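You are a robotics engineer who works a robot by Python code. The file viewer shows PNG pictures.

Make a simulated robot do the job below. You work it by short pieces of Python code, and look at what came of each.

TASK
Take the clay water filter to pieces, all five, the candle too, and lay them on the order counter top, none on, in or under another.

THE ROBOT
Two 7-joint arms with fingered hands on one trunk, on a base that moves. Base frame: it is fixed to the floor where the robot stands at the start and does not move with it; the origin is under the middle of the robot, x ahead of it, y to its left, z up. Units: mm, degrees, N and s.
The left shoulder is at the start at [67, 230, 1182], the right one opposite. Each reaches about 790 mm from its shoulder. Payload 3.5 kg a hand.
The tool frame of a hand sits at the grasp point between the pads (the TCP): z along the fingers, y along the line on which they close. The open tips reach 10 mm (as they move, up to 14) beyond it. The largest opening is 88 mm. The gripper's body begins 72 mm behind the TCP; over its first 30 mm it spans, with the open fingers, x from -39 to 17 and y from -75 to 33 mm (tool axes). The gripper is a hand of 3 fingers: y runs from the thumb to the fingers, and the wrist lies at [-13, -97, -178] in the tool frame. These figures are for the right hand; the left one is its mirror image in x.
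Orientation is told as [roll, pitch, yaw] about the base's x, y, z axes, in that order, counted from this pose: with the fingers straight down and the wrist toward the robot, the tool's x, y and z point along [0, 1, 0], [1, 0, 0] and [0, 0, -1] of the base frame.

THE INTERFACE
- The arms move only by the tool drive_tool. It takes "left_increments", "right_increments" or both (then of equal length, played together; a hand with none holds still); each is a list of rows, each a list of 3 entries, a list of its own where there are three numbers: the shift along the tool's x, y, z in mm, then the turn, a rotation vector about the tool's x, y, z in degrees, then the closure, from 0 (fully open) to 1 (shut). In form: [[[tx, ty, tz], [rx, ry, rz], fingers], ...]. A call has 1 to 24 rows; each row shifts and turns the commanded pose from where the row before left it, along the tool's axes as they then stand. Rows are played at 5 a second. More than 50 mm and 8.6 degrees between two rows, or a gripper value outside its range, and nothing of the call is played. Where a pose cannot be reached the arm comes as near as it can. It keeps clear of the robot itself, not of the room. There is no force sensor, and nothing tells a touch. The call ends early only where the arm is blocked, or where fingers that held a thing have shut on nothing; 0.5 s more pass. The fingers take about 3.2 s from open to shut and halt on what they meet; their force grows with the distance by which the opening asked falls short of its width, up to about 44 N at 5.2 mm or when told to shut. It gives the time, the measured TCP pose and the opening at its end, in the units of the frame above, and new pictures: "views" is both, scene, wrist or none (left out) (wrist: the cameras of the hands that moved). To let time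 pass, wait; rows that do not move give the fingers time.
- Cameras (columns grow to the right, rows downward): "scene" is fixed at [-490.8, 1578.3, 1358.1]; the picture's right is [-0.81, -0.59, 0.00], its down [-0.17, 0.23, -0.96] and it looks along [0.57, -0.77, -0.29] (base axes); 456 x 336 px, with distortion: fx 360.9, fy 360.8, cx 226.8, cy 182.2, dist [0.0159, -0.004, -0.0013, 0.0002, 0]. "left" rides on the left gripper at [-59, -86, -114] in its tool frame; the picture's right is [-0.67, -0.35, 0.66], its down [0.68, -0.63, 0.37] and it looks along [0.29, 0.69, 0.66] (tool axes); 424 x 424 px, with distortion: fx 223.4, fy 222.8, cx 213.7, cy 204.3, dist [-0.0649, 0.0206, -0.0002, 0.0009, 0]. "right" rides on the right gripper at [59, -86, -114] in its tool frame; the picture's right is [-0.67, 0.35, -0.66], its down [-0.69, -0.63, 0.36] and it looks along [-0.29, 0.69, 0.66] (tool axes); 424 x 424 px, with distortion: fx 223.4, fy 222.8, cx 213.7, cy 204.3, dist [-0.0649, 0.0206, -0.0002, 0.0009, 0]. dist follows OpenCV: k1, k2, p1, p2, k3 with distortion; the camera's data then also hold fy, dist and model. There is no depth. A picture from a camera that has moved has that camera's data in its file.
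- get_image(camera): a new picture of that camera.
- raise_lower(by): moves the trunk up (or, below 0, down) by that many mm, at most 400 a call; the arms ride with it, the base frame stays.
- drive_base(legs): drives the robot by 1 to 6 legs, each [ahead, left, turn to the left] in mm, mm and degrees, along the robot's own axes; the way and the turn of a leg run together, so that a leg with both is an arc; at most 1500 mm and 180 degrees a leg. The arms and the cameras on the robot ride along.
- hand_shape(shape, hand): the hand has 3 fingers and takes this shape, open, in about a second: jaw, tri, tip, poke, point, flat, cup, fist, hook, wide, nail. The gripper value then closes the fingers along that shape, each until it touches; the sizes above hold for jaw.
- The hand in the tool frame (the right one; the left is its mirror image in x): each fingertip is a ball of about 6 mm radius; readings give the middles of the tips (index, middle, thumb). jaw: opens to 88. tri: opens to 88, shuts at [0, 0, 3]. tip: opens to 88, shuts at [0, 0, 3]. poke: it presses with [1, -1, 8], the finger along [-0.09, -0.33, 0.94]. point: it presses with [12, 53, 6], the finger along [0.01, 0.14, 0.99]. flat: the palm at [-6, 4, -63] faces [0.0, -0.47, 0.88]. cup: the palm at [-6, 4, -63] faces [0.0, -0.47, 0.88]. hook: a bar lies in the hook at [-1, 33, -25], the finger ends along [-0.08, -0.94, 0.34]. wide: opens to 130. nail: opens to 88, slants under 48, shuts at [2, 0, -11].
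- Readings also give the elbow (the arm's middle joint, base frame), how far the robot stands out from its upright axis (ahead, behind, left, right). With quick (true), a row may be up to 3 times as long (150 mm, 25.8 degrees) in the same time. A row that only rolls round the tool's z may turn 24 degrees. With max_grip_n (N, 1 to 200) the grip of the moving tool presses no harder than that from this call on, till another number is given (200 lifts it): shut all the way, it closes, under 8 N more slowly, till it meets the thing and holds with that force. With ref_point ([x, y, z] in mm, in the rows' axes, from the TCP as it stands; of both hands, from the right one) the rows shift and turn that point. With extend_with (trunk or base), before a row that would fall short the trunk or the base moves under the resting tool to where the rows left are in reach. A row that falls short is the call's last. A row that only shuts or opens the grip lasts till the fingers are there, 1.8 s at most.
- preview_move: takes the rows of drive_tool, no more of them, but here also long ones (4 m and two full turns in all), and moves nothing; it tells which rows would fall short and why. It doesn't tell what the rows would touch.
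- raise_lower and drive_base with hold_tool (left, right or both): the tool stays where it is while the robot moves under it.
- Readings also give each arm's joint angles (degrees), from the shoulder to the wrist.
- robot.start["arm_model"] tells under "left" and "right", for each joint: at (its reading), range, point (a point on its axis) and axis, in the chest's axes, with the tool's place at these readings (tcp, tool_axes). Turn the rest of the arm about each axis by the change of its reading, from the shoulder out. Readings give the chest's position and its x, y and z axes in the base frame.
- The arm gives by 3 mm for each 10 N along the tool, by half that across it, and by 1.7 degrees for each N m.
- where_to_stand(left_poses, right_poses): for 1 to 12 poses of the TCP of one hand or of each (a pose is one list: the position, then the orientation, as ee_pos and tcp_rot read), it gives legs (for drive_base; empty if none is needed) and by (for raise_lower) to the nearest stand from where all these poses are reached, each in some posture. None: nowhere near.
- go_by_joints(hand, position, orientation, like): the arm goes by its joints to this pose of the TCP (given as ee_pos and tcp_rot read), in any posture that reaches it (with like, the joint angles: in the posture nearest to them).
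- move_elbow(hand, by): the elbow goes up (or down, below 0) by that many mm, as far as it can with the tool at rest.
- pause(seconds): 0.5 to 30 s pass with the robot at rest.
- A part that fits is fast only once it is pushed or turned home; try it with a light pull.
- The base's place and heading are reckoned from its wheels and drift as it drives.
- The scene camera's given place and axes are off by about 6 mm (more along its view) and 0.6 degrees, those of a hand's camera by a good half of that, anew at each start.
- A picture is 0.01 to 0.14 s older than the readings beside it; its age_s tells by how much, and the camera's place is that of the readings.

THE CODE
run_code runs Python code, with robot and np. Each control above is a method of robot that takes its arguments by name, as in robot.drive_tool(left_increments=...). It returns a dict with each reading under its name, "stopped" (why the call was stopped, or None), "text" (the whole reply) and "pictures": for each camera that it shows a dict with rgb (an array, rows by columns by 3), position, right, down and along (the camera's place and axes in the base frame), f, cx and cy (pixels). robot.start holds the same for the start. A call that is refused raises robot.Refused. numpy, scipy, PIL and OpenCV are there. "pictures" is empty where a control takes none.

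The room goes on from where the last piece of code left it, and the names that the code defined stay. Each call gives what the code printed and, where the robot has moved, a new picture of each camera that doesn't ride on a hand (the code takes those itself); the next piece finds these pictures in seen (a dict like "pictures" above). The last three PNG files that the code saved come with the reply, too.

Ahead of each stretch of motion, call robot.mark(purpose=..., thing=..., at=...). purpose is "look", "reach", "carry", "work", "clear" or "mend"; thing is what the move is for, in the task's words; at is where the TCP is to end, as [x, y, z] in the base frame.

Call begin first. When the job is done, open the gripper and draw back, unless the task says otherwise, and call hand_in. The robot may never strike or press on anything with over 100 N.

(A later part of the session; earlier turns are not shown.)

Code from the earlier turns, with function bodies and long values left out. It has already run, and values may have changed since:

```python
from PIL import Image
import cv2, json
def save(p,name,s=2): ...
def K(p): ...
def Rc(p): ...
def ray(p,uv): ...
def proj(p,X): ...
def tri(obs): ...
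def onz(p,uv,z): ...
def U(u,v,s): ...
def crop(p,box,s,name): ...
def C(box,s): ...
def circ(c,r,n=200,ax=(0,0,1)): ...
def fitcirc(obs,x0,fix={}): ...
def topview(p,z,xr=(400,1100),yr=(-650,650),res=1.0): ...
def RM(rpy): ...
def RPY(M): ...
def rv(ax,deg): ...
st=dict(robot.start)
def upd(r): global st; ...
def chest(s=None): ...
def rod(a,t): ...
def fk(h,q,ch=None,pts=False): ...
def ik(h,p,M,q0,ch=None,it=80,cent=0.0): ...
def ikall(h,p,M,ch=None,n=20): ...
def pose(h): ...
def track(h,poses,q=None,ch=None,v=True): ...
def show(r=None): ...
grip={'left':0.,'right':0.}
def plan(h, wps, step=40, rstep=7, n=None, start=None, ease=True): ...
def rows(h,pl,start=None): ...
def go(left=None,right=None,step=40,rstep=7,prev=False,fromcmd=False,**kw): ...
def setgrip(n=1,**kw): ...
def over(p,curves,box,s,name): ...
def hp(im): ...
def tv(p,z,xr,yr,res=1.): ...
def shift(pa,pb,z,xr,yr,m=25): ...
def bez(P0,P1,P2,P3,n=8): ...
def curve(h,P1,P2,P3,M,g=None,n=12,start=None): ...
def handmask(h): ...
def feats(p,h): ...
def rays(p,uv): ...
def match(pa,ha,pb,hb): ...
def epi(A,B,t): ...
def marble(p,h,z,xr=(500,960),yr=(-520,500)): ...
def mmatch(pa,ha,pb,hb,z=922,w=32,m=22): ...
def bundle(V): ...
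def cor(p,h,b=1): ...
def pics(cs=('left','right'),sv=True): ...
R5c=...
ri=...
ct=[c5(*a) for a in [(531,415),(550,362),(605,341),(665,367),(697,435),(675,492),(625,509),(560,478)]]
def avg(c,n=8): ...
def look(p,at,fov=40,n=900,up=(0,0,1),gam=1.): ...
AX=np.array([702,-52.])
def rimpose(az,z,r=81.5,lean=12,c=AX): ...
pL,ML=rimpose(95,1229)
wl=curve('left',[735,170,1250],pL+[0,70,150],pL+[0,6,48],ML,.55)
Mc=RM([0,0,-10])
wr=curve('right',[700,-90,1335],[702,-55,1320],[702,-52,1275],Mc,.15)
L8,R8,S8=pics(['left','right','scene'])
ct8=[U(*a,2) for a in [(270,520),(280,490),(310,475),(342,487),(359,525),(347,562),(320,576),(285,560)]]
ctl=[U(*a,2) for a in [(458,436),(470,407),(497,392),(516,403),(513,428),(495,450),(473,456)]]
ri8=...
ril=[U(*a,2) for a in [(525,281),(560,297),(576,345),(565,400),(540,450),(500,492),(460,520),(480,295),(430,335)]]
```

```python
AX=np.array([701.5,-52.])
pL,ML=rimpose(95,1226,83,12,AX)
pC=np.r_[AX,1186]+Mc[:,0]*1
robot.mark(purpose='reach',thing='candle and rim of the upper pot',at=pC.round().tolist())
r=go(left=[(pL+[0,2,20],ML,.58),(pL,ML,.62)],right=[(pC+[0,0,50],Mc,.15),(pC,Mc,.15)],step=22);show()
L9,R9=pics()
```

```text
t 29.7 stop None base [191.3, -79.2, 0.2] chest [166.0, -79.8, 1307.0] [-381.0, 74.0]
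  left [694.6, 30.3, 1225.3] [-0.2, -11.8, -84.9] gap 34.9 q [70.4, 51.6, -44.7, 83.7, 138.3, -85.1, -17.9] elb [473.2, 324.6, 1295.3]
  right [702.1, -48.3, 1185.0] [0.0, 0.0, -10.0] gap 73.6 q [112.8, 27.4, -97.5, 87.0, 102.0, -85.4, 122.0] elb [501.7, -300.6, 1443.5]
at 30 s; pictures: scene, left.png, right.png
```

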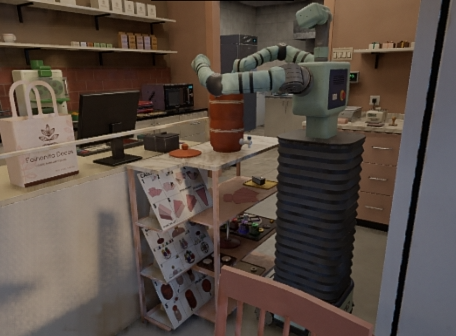

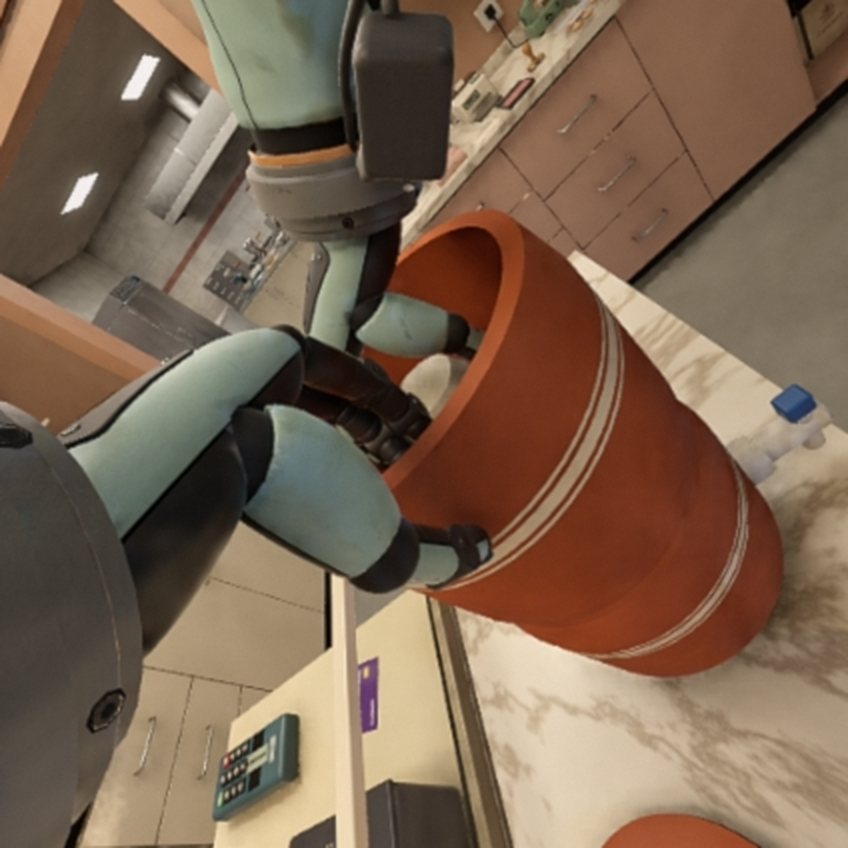

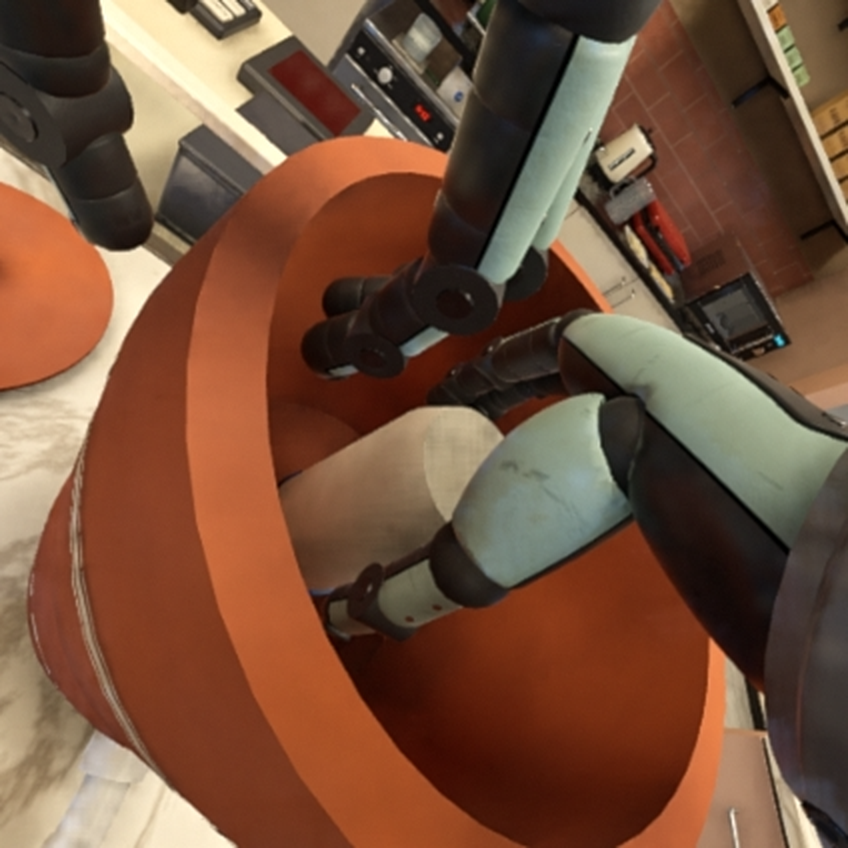

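```python
d=(pose('right')[1].T@(pC-pose('right')[0])).round(2).tolist()
Z=[0,0,0]
r=upd(robot.drive_tool(left_increments=[[Z,Z,.68],[Z,Z,1],[Z,Z,1]],right_increments=[[d,Z,.2],[Z,Z,1],[Z,Z,1]],max_grip_n=30));grip.update(left=1,right=1);show()
print(st['left_fingertips'],st['right_fingertips'])
L10,R10=pics()
```

```text
t 31.9 stop None base [191.3, -79.2, 0.2] chest [164.9, -79.7, 1307.1] [-381.0, 74.0]
  left [694.0, 30.1, 1225.6] [-0.3, -11.4, -85.0] gap 4.7 q [70.5, 51.6, -44.9, 83.7, 138.1, -85.2, -17.7] elb [472.8, 322.3, 1296.5]
  right [702.5, -51.0, 1186.7] [-0.1, 0.1, -9.8] gap 35.7 q [112.8, 27.9, -97.5, 87.4, 101.9, -85.3, 121.8] elb [502.0, -305.6, 1445.0]
[[-4.6, 3.7, 2.5], [8.1, 3.9, 2.2], [-1.6, -12.0, 0.6]] [[4.1, 26.5, 2.8], [-10.6, 26.2, 3.4], [-0.2, -29.1, 3.3]]
at 32 s; pictures: scene, left.png, right.png
```

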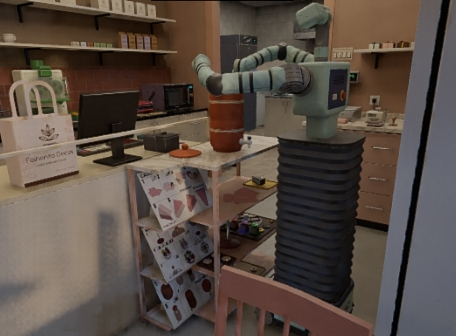

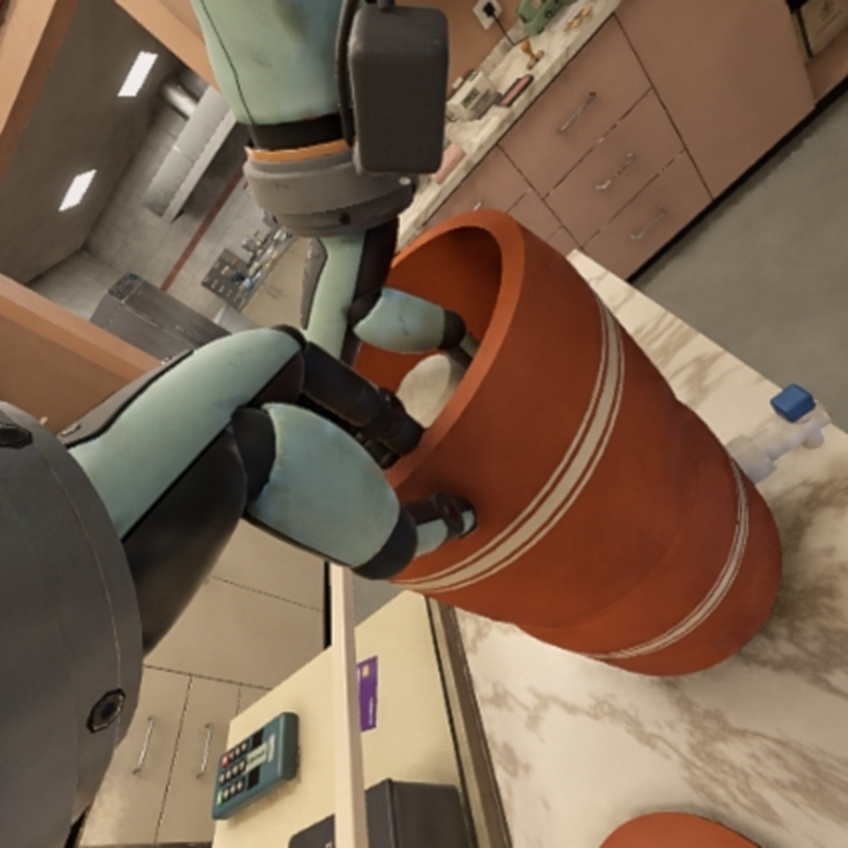

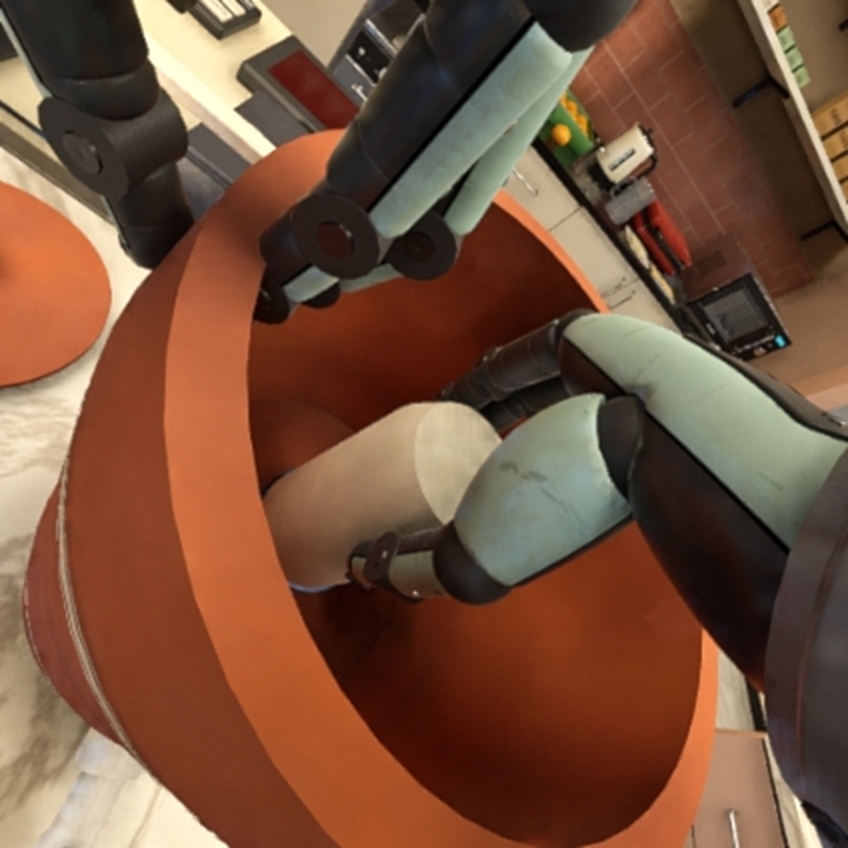

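```python
robot.mark(purpose='work',thing='candle',at=(pC+[0,0,8]).round().tolist())
r=upd(robot.drive_tool(right_increments=[[[0,0,-2.5],Z,1]]*3));show()
print(st['left_fingertips'],st['right_fingertips'])
L11,R11=pics()
```

```text
t 32.8 stop None base [191.3, -79.1, 0.2] chest [168.6, -78.7, 1306.9] [-381.0, 74.0]
  left [694.8, 30.2, 1225.8] [-0.4, -11.4, -85.0] gap 4.0 q [70.6, 51.6, -44.9, 83.9, 138.2, -85.2, -17.5] elb [472.8, 322.3, 1296.5]
  right [702.8, -51.2, 1187.0] [-0.1, 0.3, -9.8] gap 34.1 q [113.1, 28.4, -97.4, 87.9, 102.2, -85.4, 121.8] elb [502.6, -304.8, 1448.4]
[[-4.6, 3.7, 2.5], [8.3, 4.0, 1.8], [-0.3, -11.9, 1.1]] [[4.1, 26.5, 2.8], [-10.7, 25.7, 3.5], [1.2, -28.8, 2.7]]
at 33 s; pictures: scene, left.png, right.png
```

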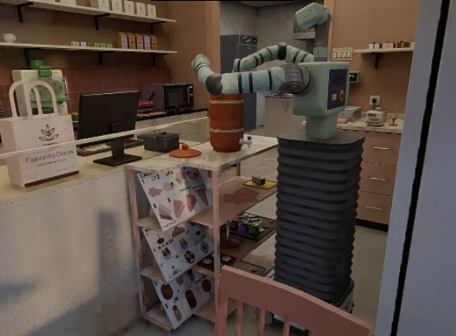

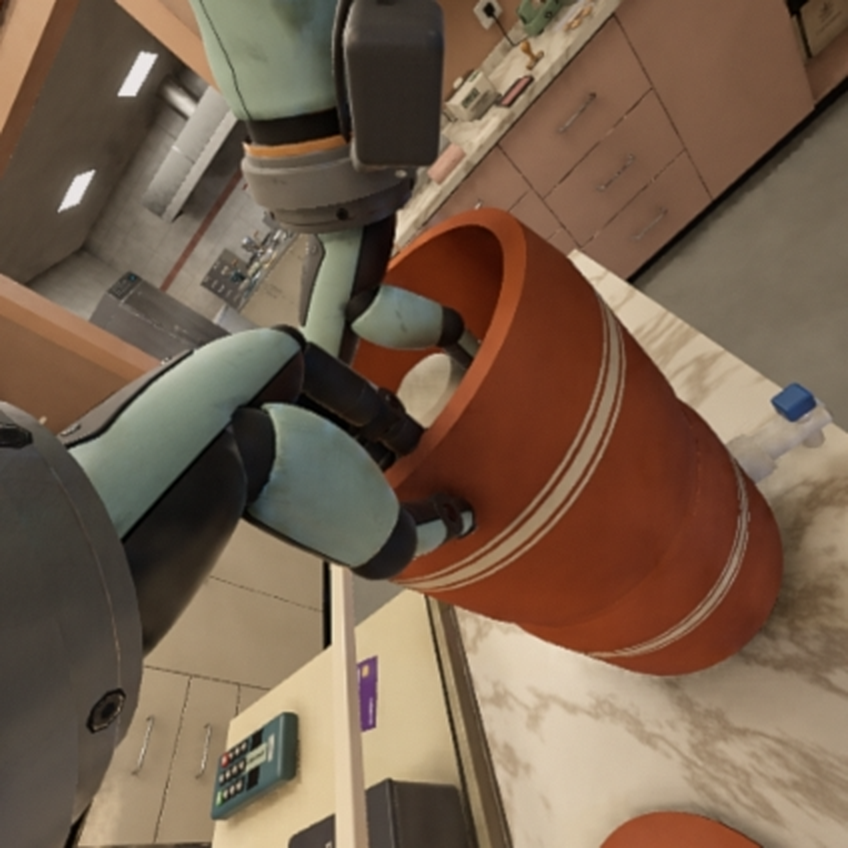

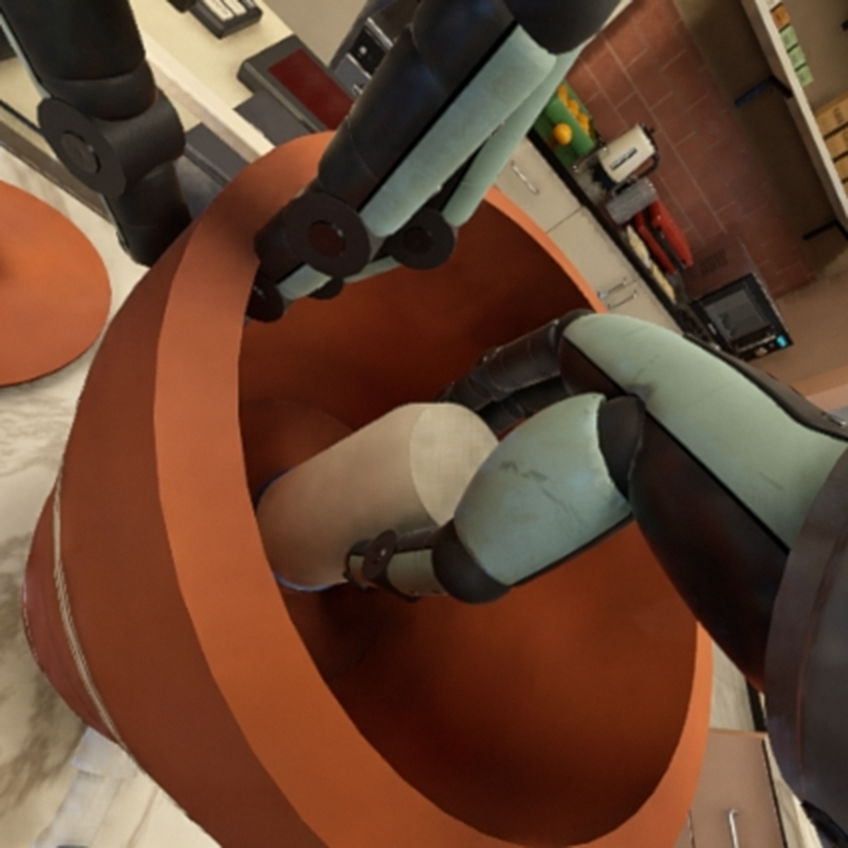

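```python
def rel(left=None,right=None,n=4,g=None,ease=True,**kw):
    # straight base-frame shifts of the commanded poses
    w=np.ones(n)
    if ease and n>=3:w[0]=w[-1]=.5
    w/=w.sum();A={}
    for h,d in(('left',left),('right',right)):
        if d is not None:A[h+'_increments']=[[(pose(h)[1].T@np.array(d,float)*a).round(3).tolist(),Z,grip[h]] for a in w]
    r=upd(robot.drive_tool(**A,**kw))
    if r['stopped']:print('STOPPED',r['stopped'])
    return r
robot.mark(purpose='carry',thing='upper pot of the clay water filter',at=[702,-51,1257])
r=rel(left=[0,0,70],right=[0,0,68],n=7,max_grip_n=40);show()
print(st['left_fingertips'],st['right_fingertips'])
L12,R12=pics();S12=avg('scene');save(look(S12,[690,-50,1130],14,gam=.7),'scene.png',1)
```

```text
t 34.5 stop None base [191.3, -79.2, 0.2] chest [169.0, -79.0, 1307.0] [-381.0, 74.0]
  left [694.0, 29.8, 1295.9] [-0.1, -11.5, -84.7] gap 2.6 q [78.8, 52.9, -44.3, 80.6, 144.6, -91.4, -11.9] elb [474.8, 317.6, 1340.1]
  right [703.3, -51.7, 1260.5] [-0.2, 0.0, -9.9] gap 29.3 q [119.0, 30.7, -94.0, 84.7, 111.2, -90.7, 116.7] elb [487.5, -311.7, 1482.0]
[[-4.6, 3.7, 2.5], [8.4, 3.1, 1.5], [-0.5, -12.1, 1.6]] [[6.7, 26.5, 4.6], [-10.7, 25.7, 3.5], [1.2, -28.8, 2.7]]
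at 35 s; pictures: scene, left.png, right.png, scene.png
```

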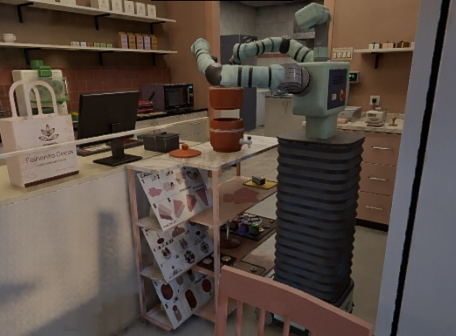

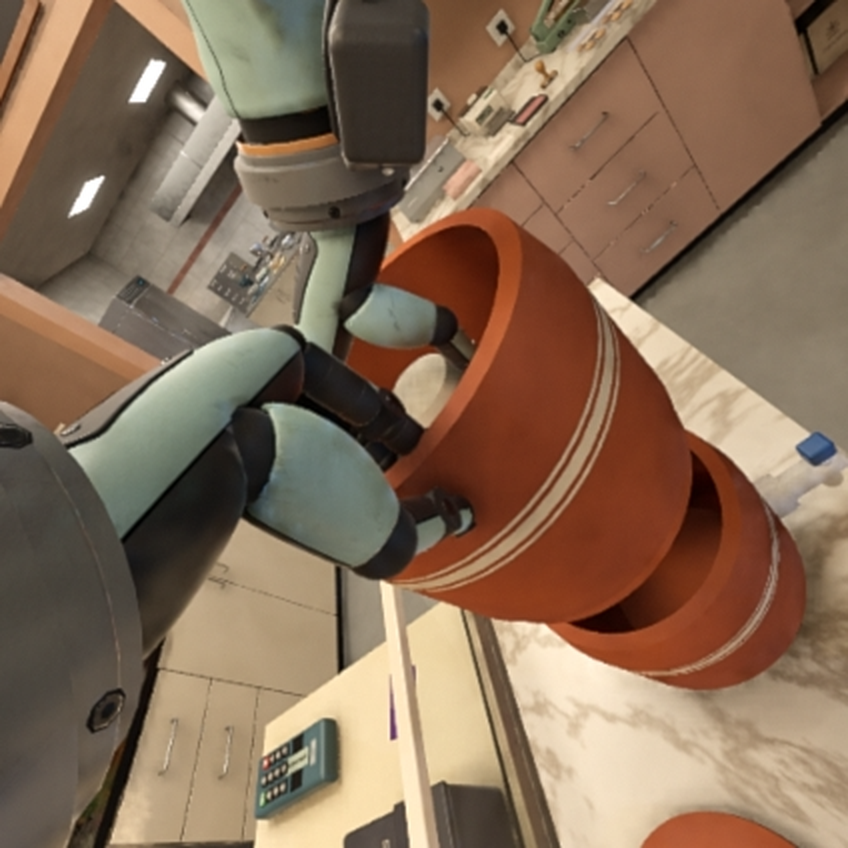

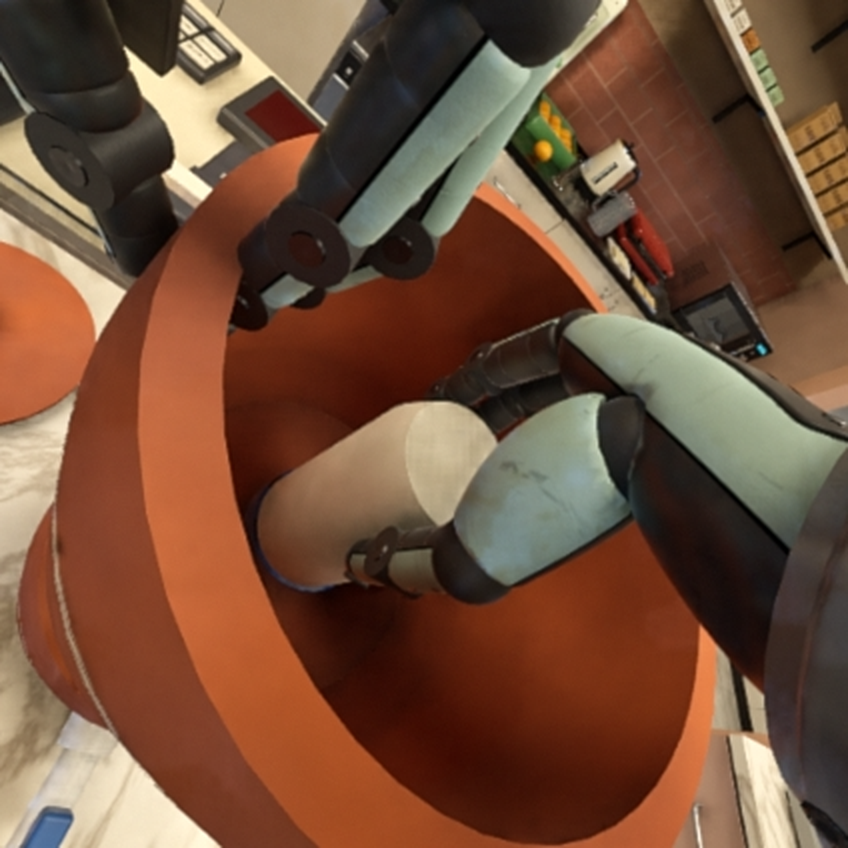

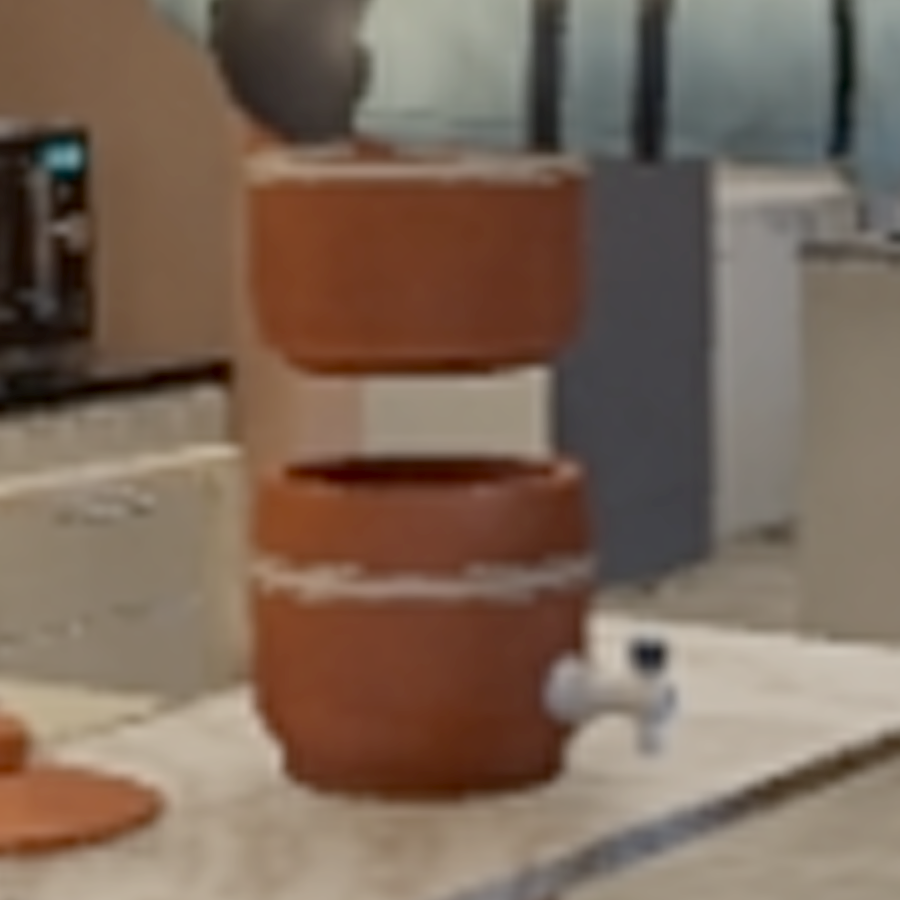

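```python
v=look(S12,[690,-50,1130],14,gam=.7)
def oncyl(p,uv,c,r):
    o,d=ray(p,uv);oc=o[:2]-c;a=d[:2]@d[:2];b=oc@d[:2];t=(-b-np.sqrt(b*b-a*(oc@oc-r*r)))/a;return (o+t*d).round(1)
print(oncyl(v,(422,798),AX,77),oncyl(v,(420,375),AX,70),oncyl(v,(420,487),AX,83))
def resample(pts,step):
    pts=np.vstack([[0,0,0],pts]);s=np.r_[0,np.cumsum(np.linalg.norm(np.diff(pts,axis=0),axis=1))];n=int(np.ceil(s[-1]/step))+2
    w=np.ones(n);w[0]=w[-1]=.35;w[1]=w[-2]=.7;t=np.cumsum(w)/w.sum()*s[-1]
    return np.diff(np.vstack([[0,0,0],np.c_[[np.interp(t,s,pts[:,k]) for k in range(3)]].T]),axis=0)
path=np.vstack([bez([0,0,0],[-32,-200,8],[-42,-252,10],[-42,-252,-110],20),[[-42,-252,-208]]])
D=resample(path,28)
for d in np.cumsum(D,0):print(d.round(),round(np.hypot(*d[:2])))
A={h+'_increments':[[(pose(h)[1].T@d).round(3).tolist(),Z,1] for d in D] for h in('left','right')}
print(len(D),robot.preview_move(**{k:a+[[(pose(k[:-11])[1].T@[0,0,-22]).tolist(),Z,1]] for k,a in A.items()})['text'])
```

```text
[662.1  14.2 948.8] [ 667.1    8.9 1177.3] [ 659.3   19.5 1118.6]
[-1. -9.  0.] 9
[ -4. -27.   1.] 28
[ -9. -54.   2.] 54
[-13. -80.   3.] 81
[ -17. -106.    3.] 107
[ -21. -132.    3.] 134
[ -26. -158.    1.] 160
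[ -30. -184.   -3.] 187
[ -34. -209.  -10.] 212
[ -38. -230.  -26.] 233
[ -40. -244.  -48.] 247
[ -42. -250.  -74.] 253
[ -42. -252. -100.] 255
[ -42. -252. -127.] 255
[ -42. -252. -154.] 255
[ -42. -252. -180.] 255
[ -42. -252. -199.] 255
[ -42. -252. -208.] 255
18 every row is in reach
left fingertips at the last pose, as now bent (base frame): [[645.0, -227.0, 1065.0], [659.0, -225.0, 1066.0], [647.0, -211.0, 1064.0]]
right fingertips at the last pose, as now bent (base frame): [[685.0, -301.0, 1028.0], [682.0, -318.0, 1028.0], [630.0, -298.0, 1029.0]]
at 35 s; pictures: scene
```

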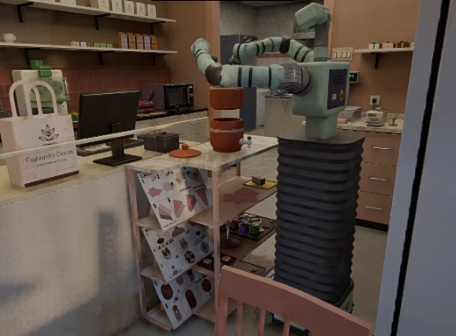

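```python
robot.mark(purpose='carry',thing='upper pot of the clay water filter',at=[661,-304,1030])
r=upd(robot.drive_tool(**A));show()
print(st['left_fingertips'],st['right_fingertips'])
L13,R13=pics();S13=avg('scene',4);save(look(S13,[660,-200,1080],18,gam=.7),'scene.png',1)
```

```text
t 38.5 stop None base [191.3, -79.2, 0.2] chest [168.5, -84.0, 1307.4] [-381.0, 74.0]
  left [649.9, -225.9, 1088.0] [-0.3, -11.5, -85.0] gap 2.4 q [72.6, 18.7, -63.1, 76.5, 103.8, -55.9, -8.6] elb [509.7, 163.4, 1238.8]
  right [659.3, -307.9, 1053.0] [0.0, 0.1, -9.8] gap 29.3 q [87.3, 67.7, -102.3, 119.7, 64.2, -72.1, 119.3] elb [435.3, -523.5, 1369.1]
[[-4.6, 3.7, 2.5], [9.3, 2.5, 1.9], [-0.5, -12.1, 1.6]] [[6.7, 26.5, 4.6], [-10.0, 24.5, 3.4], [1.2, -28.8, 2.7]]
at 39 s; pictures: scene, left.png, right.png, scene.png
```

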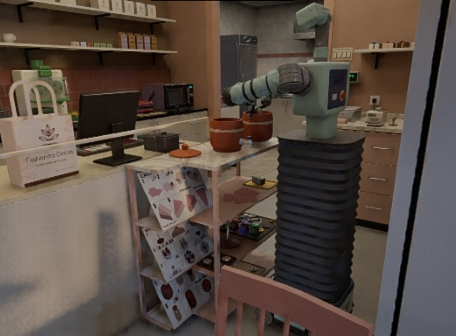

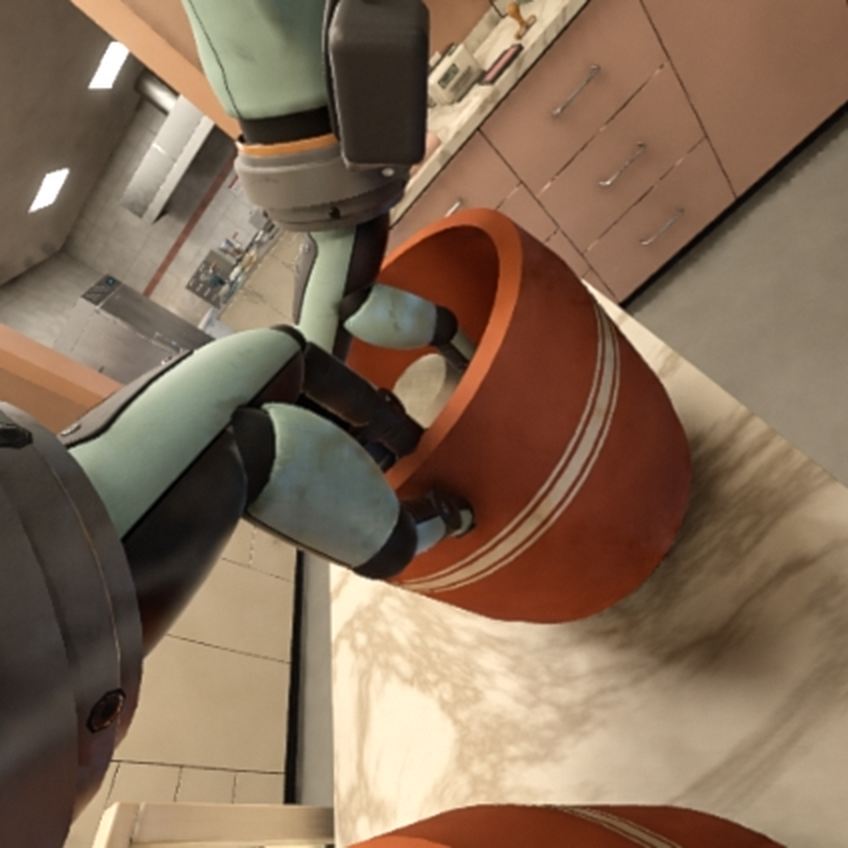

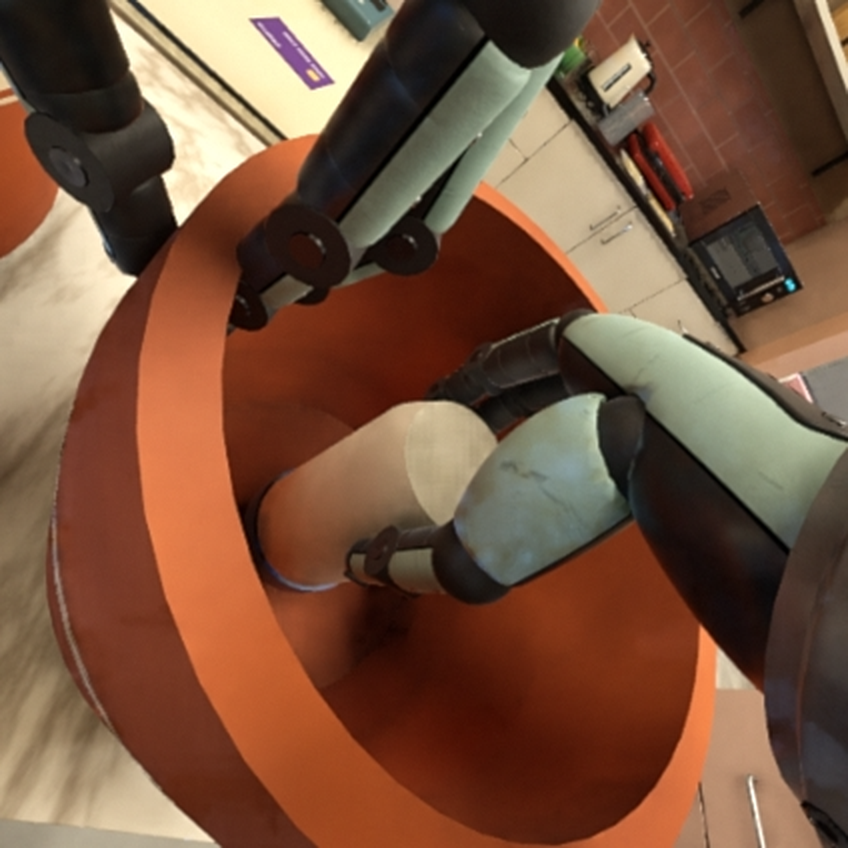

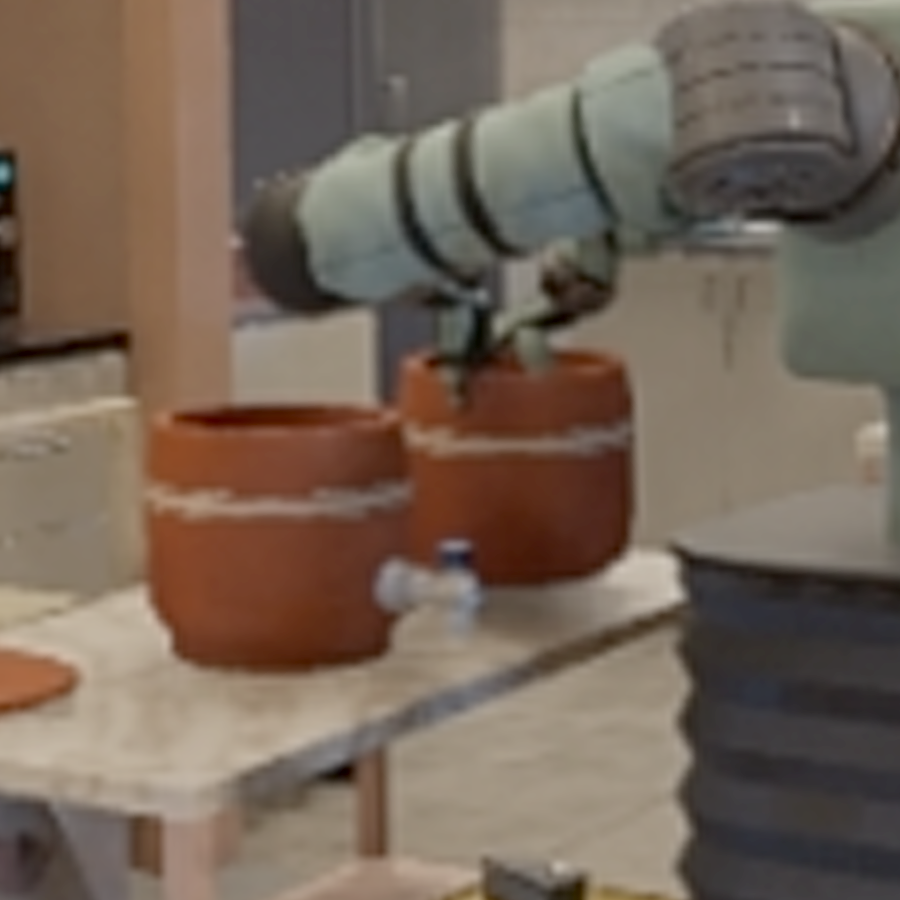

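```python
r=rel(left=[0,0,-21],right=[0,0,-25],n=6);show()
print(st['left_fingertips'],st['right_fingertips'])
L14,R14=pics();S14=avg('scene',4);save(look(S14,[660,-200,1080],18,gam=.7),'scene.png',1)
```

```text
t 40.1 stop None base [191.3, -79.2, 0.2] chest [167.5, -82.7, 1307.5] [-381.0, 74.0]
  left [649.7, -224.7, 1067.1] [-0.2, -11.3, -84.9] gap 2.4 q [70.7, 17.5, -63.6, 74.7, 102.6, -54.8, -11.0] elb [506.8, 157.5, 1220.8]
  right [660.9, -305.9, 1030.0] [0.0, 0.0, -9.7] gap 29.3 q [84.1, 65.7, -102.4, 117.6, 60.7, -71.1, 120.4] elb [442.3, -522.4, 1355.3]
[[-4.6, 3.7, 2.5], [9.3, 2.5, 1.9], [-0.7, -10.8, 1.3]] [[6.7, 26.5, 4.6], [-10.2, 26.0, 2.4], [-0.4, -29.4, 3.1]]
at 40 s; pictures: scene, left.png, right.png, scene.png
```

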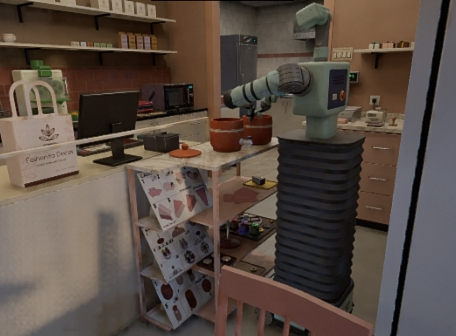

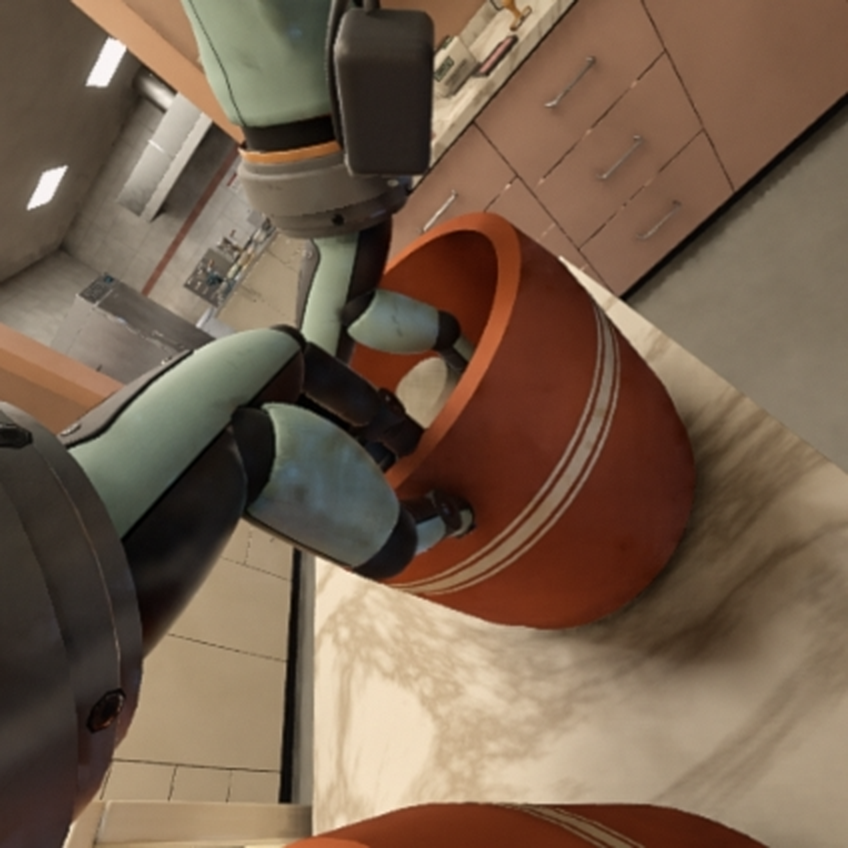

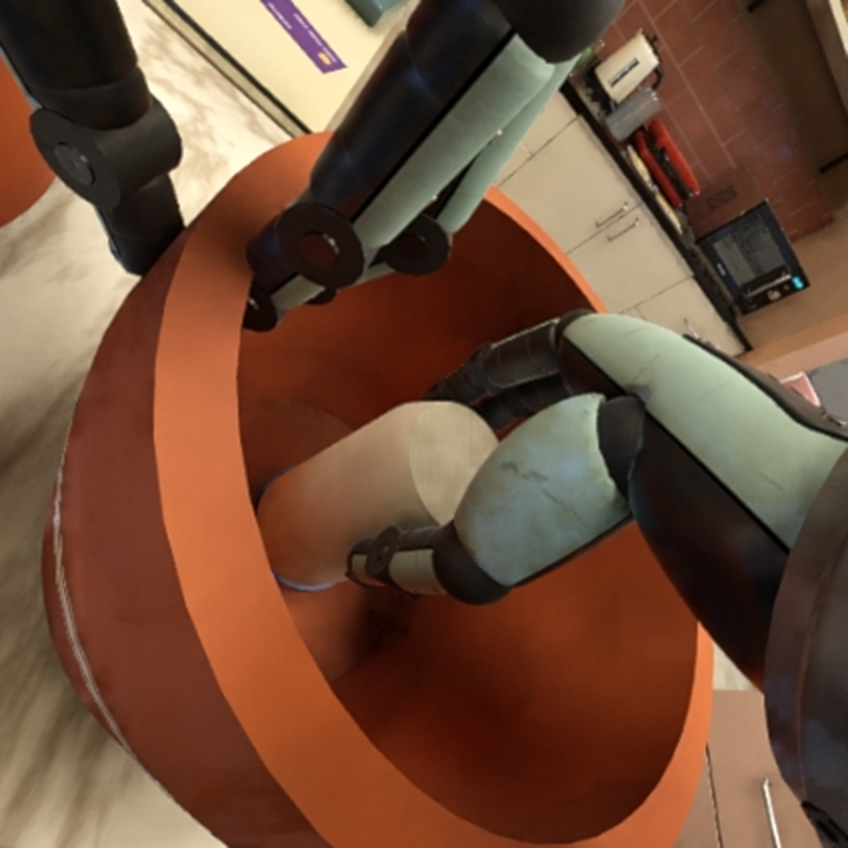

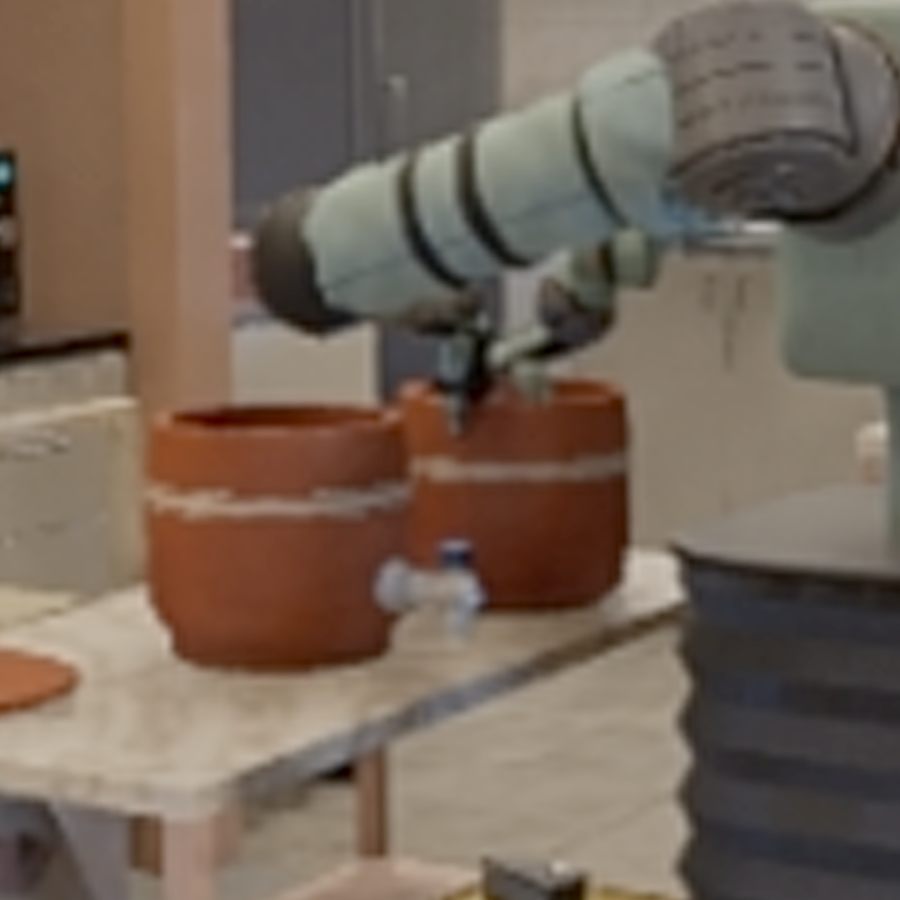

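```python
for a in (60,90,110,130):
    print(a,robot.preview_move(right_increments=[[Z,[0,0,-a/10],1]]*10)['text'])
R14=avg('right');L14=avg('left')
robot.mark(purpose='work',thing='candle',at=[661,-306,1030])
def turnrows(angs,dz=0,c=(-1,-2,0),g=1):
    o=[];c=np.array(c,float)
    for a in angs:
        t=c-rv([0,0,1],a)@c;t[2]=dz*a/sum(angs);o.append([t.round(3).tolist(),[0,0,a],g])
    return o
angs=[-3,-6,-8,-8,-8,-8,-4]
r=upd(robot.drive_tool(right_increments=turnrows(angs),left_increments=[[(pose('left')[1].T@[0,0,-1.5]).tolist(),Z,1]]+[[Z,Z,1]]*6));show()
print(st['left_fingertips'],st['right_fingertips'])
L15=avg('left');R15=avg('right');save(L15,'left.png');save(R15,'right.png')
def cr(p,box,s,lo=0,hi=255):
    im=Image.fromarray(p['rgb']).crop(box);a=np.array(im.resize((im.width*s,im.height*s),Image.BICUBIC)).astype(float);return np.clip((a-lo)/(hi-lo)*255,0,255).astype('u1')
Image.fromarray(np.hstack([cr(p,(115,185,265,305),5,40,200) for p in(R14,R15)])).save('a.png')
```

```text
60 every row is in reach
right fingertips at the last pose, as now bent (base frame): [[670.0, -279.0, 1025.0], [683.0, -290.0, 1026.0], [640.0, -326.0, 1026.0]]
90 every row is in reach
right fingertips at the last pose, as now bent (base frame): [[656.0, -277.0, 1025.0], [673.0, -280.0, 1026.0], [654.0, -332.0, 1026.0]]
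110 every row is in reach
right fingertips at the last pose, as now bent (base frame): [[647.0, -279.0, 1025.0], [664.0, -276.0, 1026.0], [664.0, -332.0, 1026.0]]
130 every row is in reach
right fingertips at the last pose, as now bent (base frame): [[640.0, -285.0, 1025.0], [654.0, -276.0, 1026.0], [673.0, -329.0, 1026.0]]
t 42.0 stop None base [191.2, -79.1, 0.2] chest [165.4, -83.2, 1308.0] [-381.0, 74.0]
  left [648.8, -225.0, 1066.9] [-0.3, -11.3, -84.9] gap 2.4 q [70.7, 17.4, -64.1, 74.2, 103.1, -54.2, -11.7] elb [508.3, 160.7, 1227.8]
  right [658.4, -304.8, 1030.0] [0.0, 0.0, 35.4] gap 30.1 q [89.8, 71.0, -113.4, 110.4, 65.0, -24.0, 51.3] elb [422.4, -533.5, 1382.5]
[[-4.6, 3.7, 2.5], [9.9, 2.8, 1.3], [-0.7, -10.8, 1.3]] [[5.7, 26.4, 2.6], [-11.4, 25.2, 3.5], [-2.3, -27.6, 1.5]]
at 42 s; pictures: scene, left.png, right.png, a.png
```

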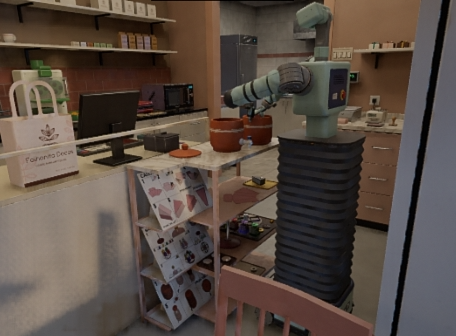

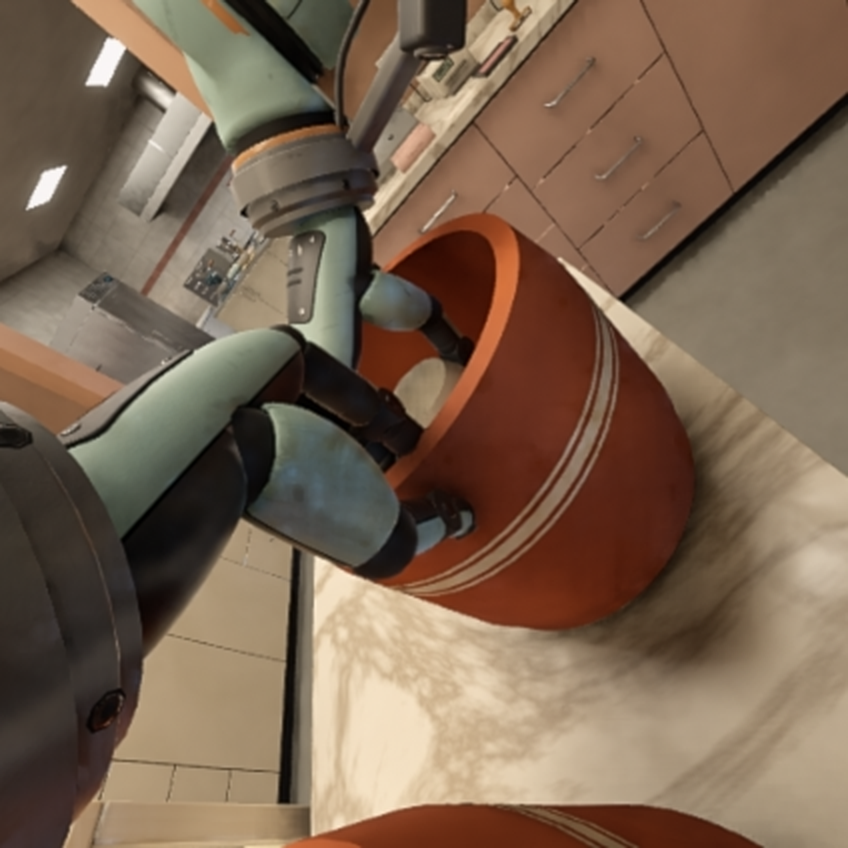

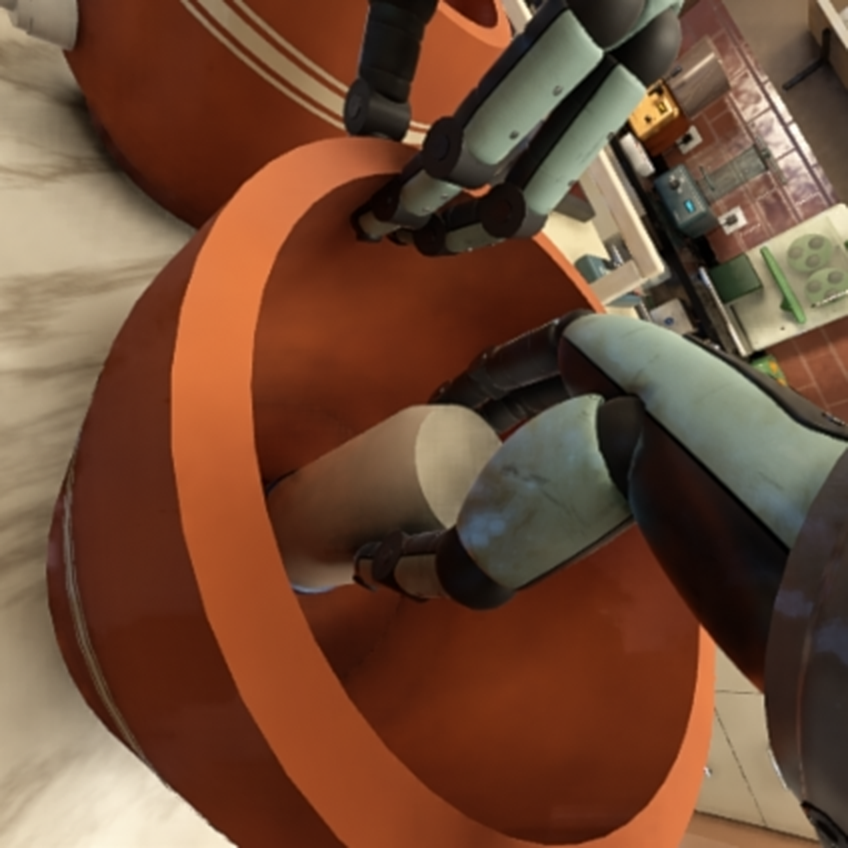

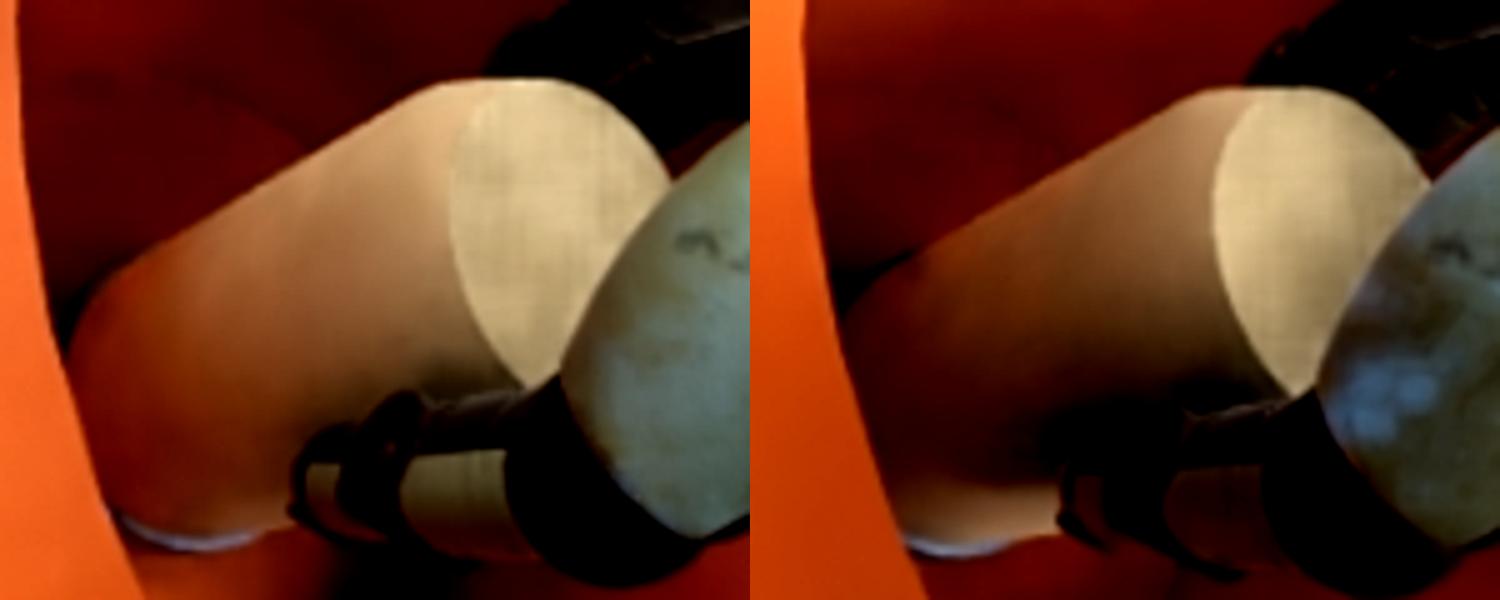

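```python
def planeview(p,o,a,b,ar,br,res=.25,gam=.7):
    A_,B_=np.meshgrid(np.arange(ar[0],ar[1],res),np.arange(br[0],br[1],res));pts=np.array(o)+A_.reshape(-1,1)*a+B_.reshape(-1,1)*b
    Xc=(pts-p['position'])@Rc(p);x=Xc[:,0]/Xc[:,2];y=Xc[:,1]/Xc[:,2];r2=x*x+y*y;k1,k2,p1,p2,_=p['dist'];dd=1+k1*r2+k2*r2*r2
    uu=p['f']*(x*dd+2*p1*x*y+p2*(r2+2*x*x))+p['cx'];vv=p['fy']*(y*dd+p1*(r2+2*y*y)+2*p2*x*y)+p['cy'];uu[Xc[:,2]<=0]=-99
    im=cv2.remap(p['rgb'],uu.reshape(A_.shape).astype('f4'),vv.reshape(A_.shape).astype('f4'),cv2.INTER_CUBIC);im=np.ascontiguousarray((255*(im/255.)**gam).astype('u1'))
    for i in range(int(np.ceil(ar[0]/10)*10),int(ar[1]),10):
        for j in range(int(np.ceil(br[0]/10)*10),int(br[1]),10):cv2.circle(im,(int((i-ar[0])/res),int((j-br[0])/res)),1,(0,0,255),-1)
        if i%20==0:cv2.putText(im,str(i),(int((i-ar[0])/res)-10,12),0,.4,(0,0,255))
    for j in range(int(np.ceil(br[0]/20)*20),int(br[1]),20):cv2.putText(im,str(j),(0,int((j-br[0])/res)+4),0,.4,(0,0,255))
    return im
pr,Mr=R8['tool'];pl_,Ml_=pose('left')
Image.fromarray(np.hstack([planeview(L8,pr+Mr[:,0]*5,Mr[:,1],Mr[:,2],(-110,80),(-150,30)),planeview(R14,L14['tool'][0]-Ml_[:,0]*8,Ml_[:,1],Ml_[:,2],(-60,70),(-150,30))])).save('a.png')
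```

```text
at 42 s; pictures: a.png
```

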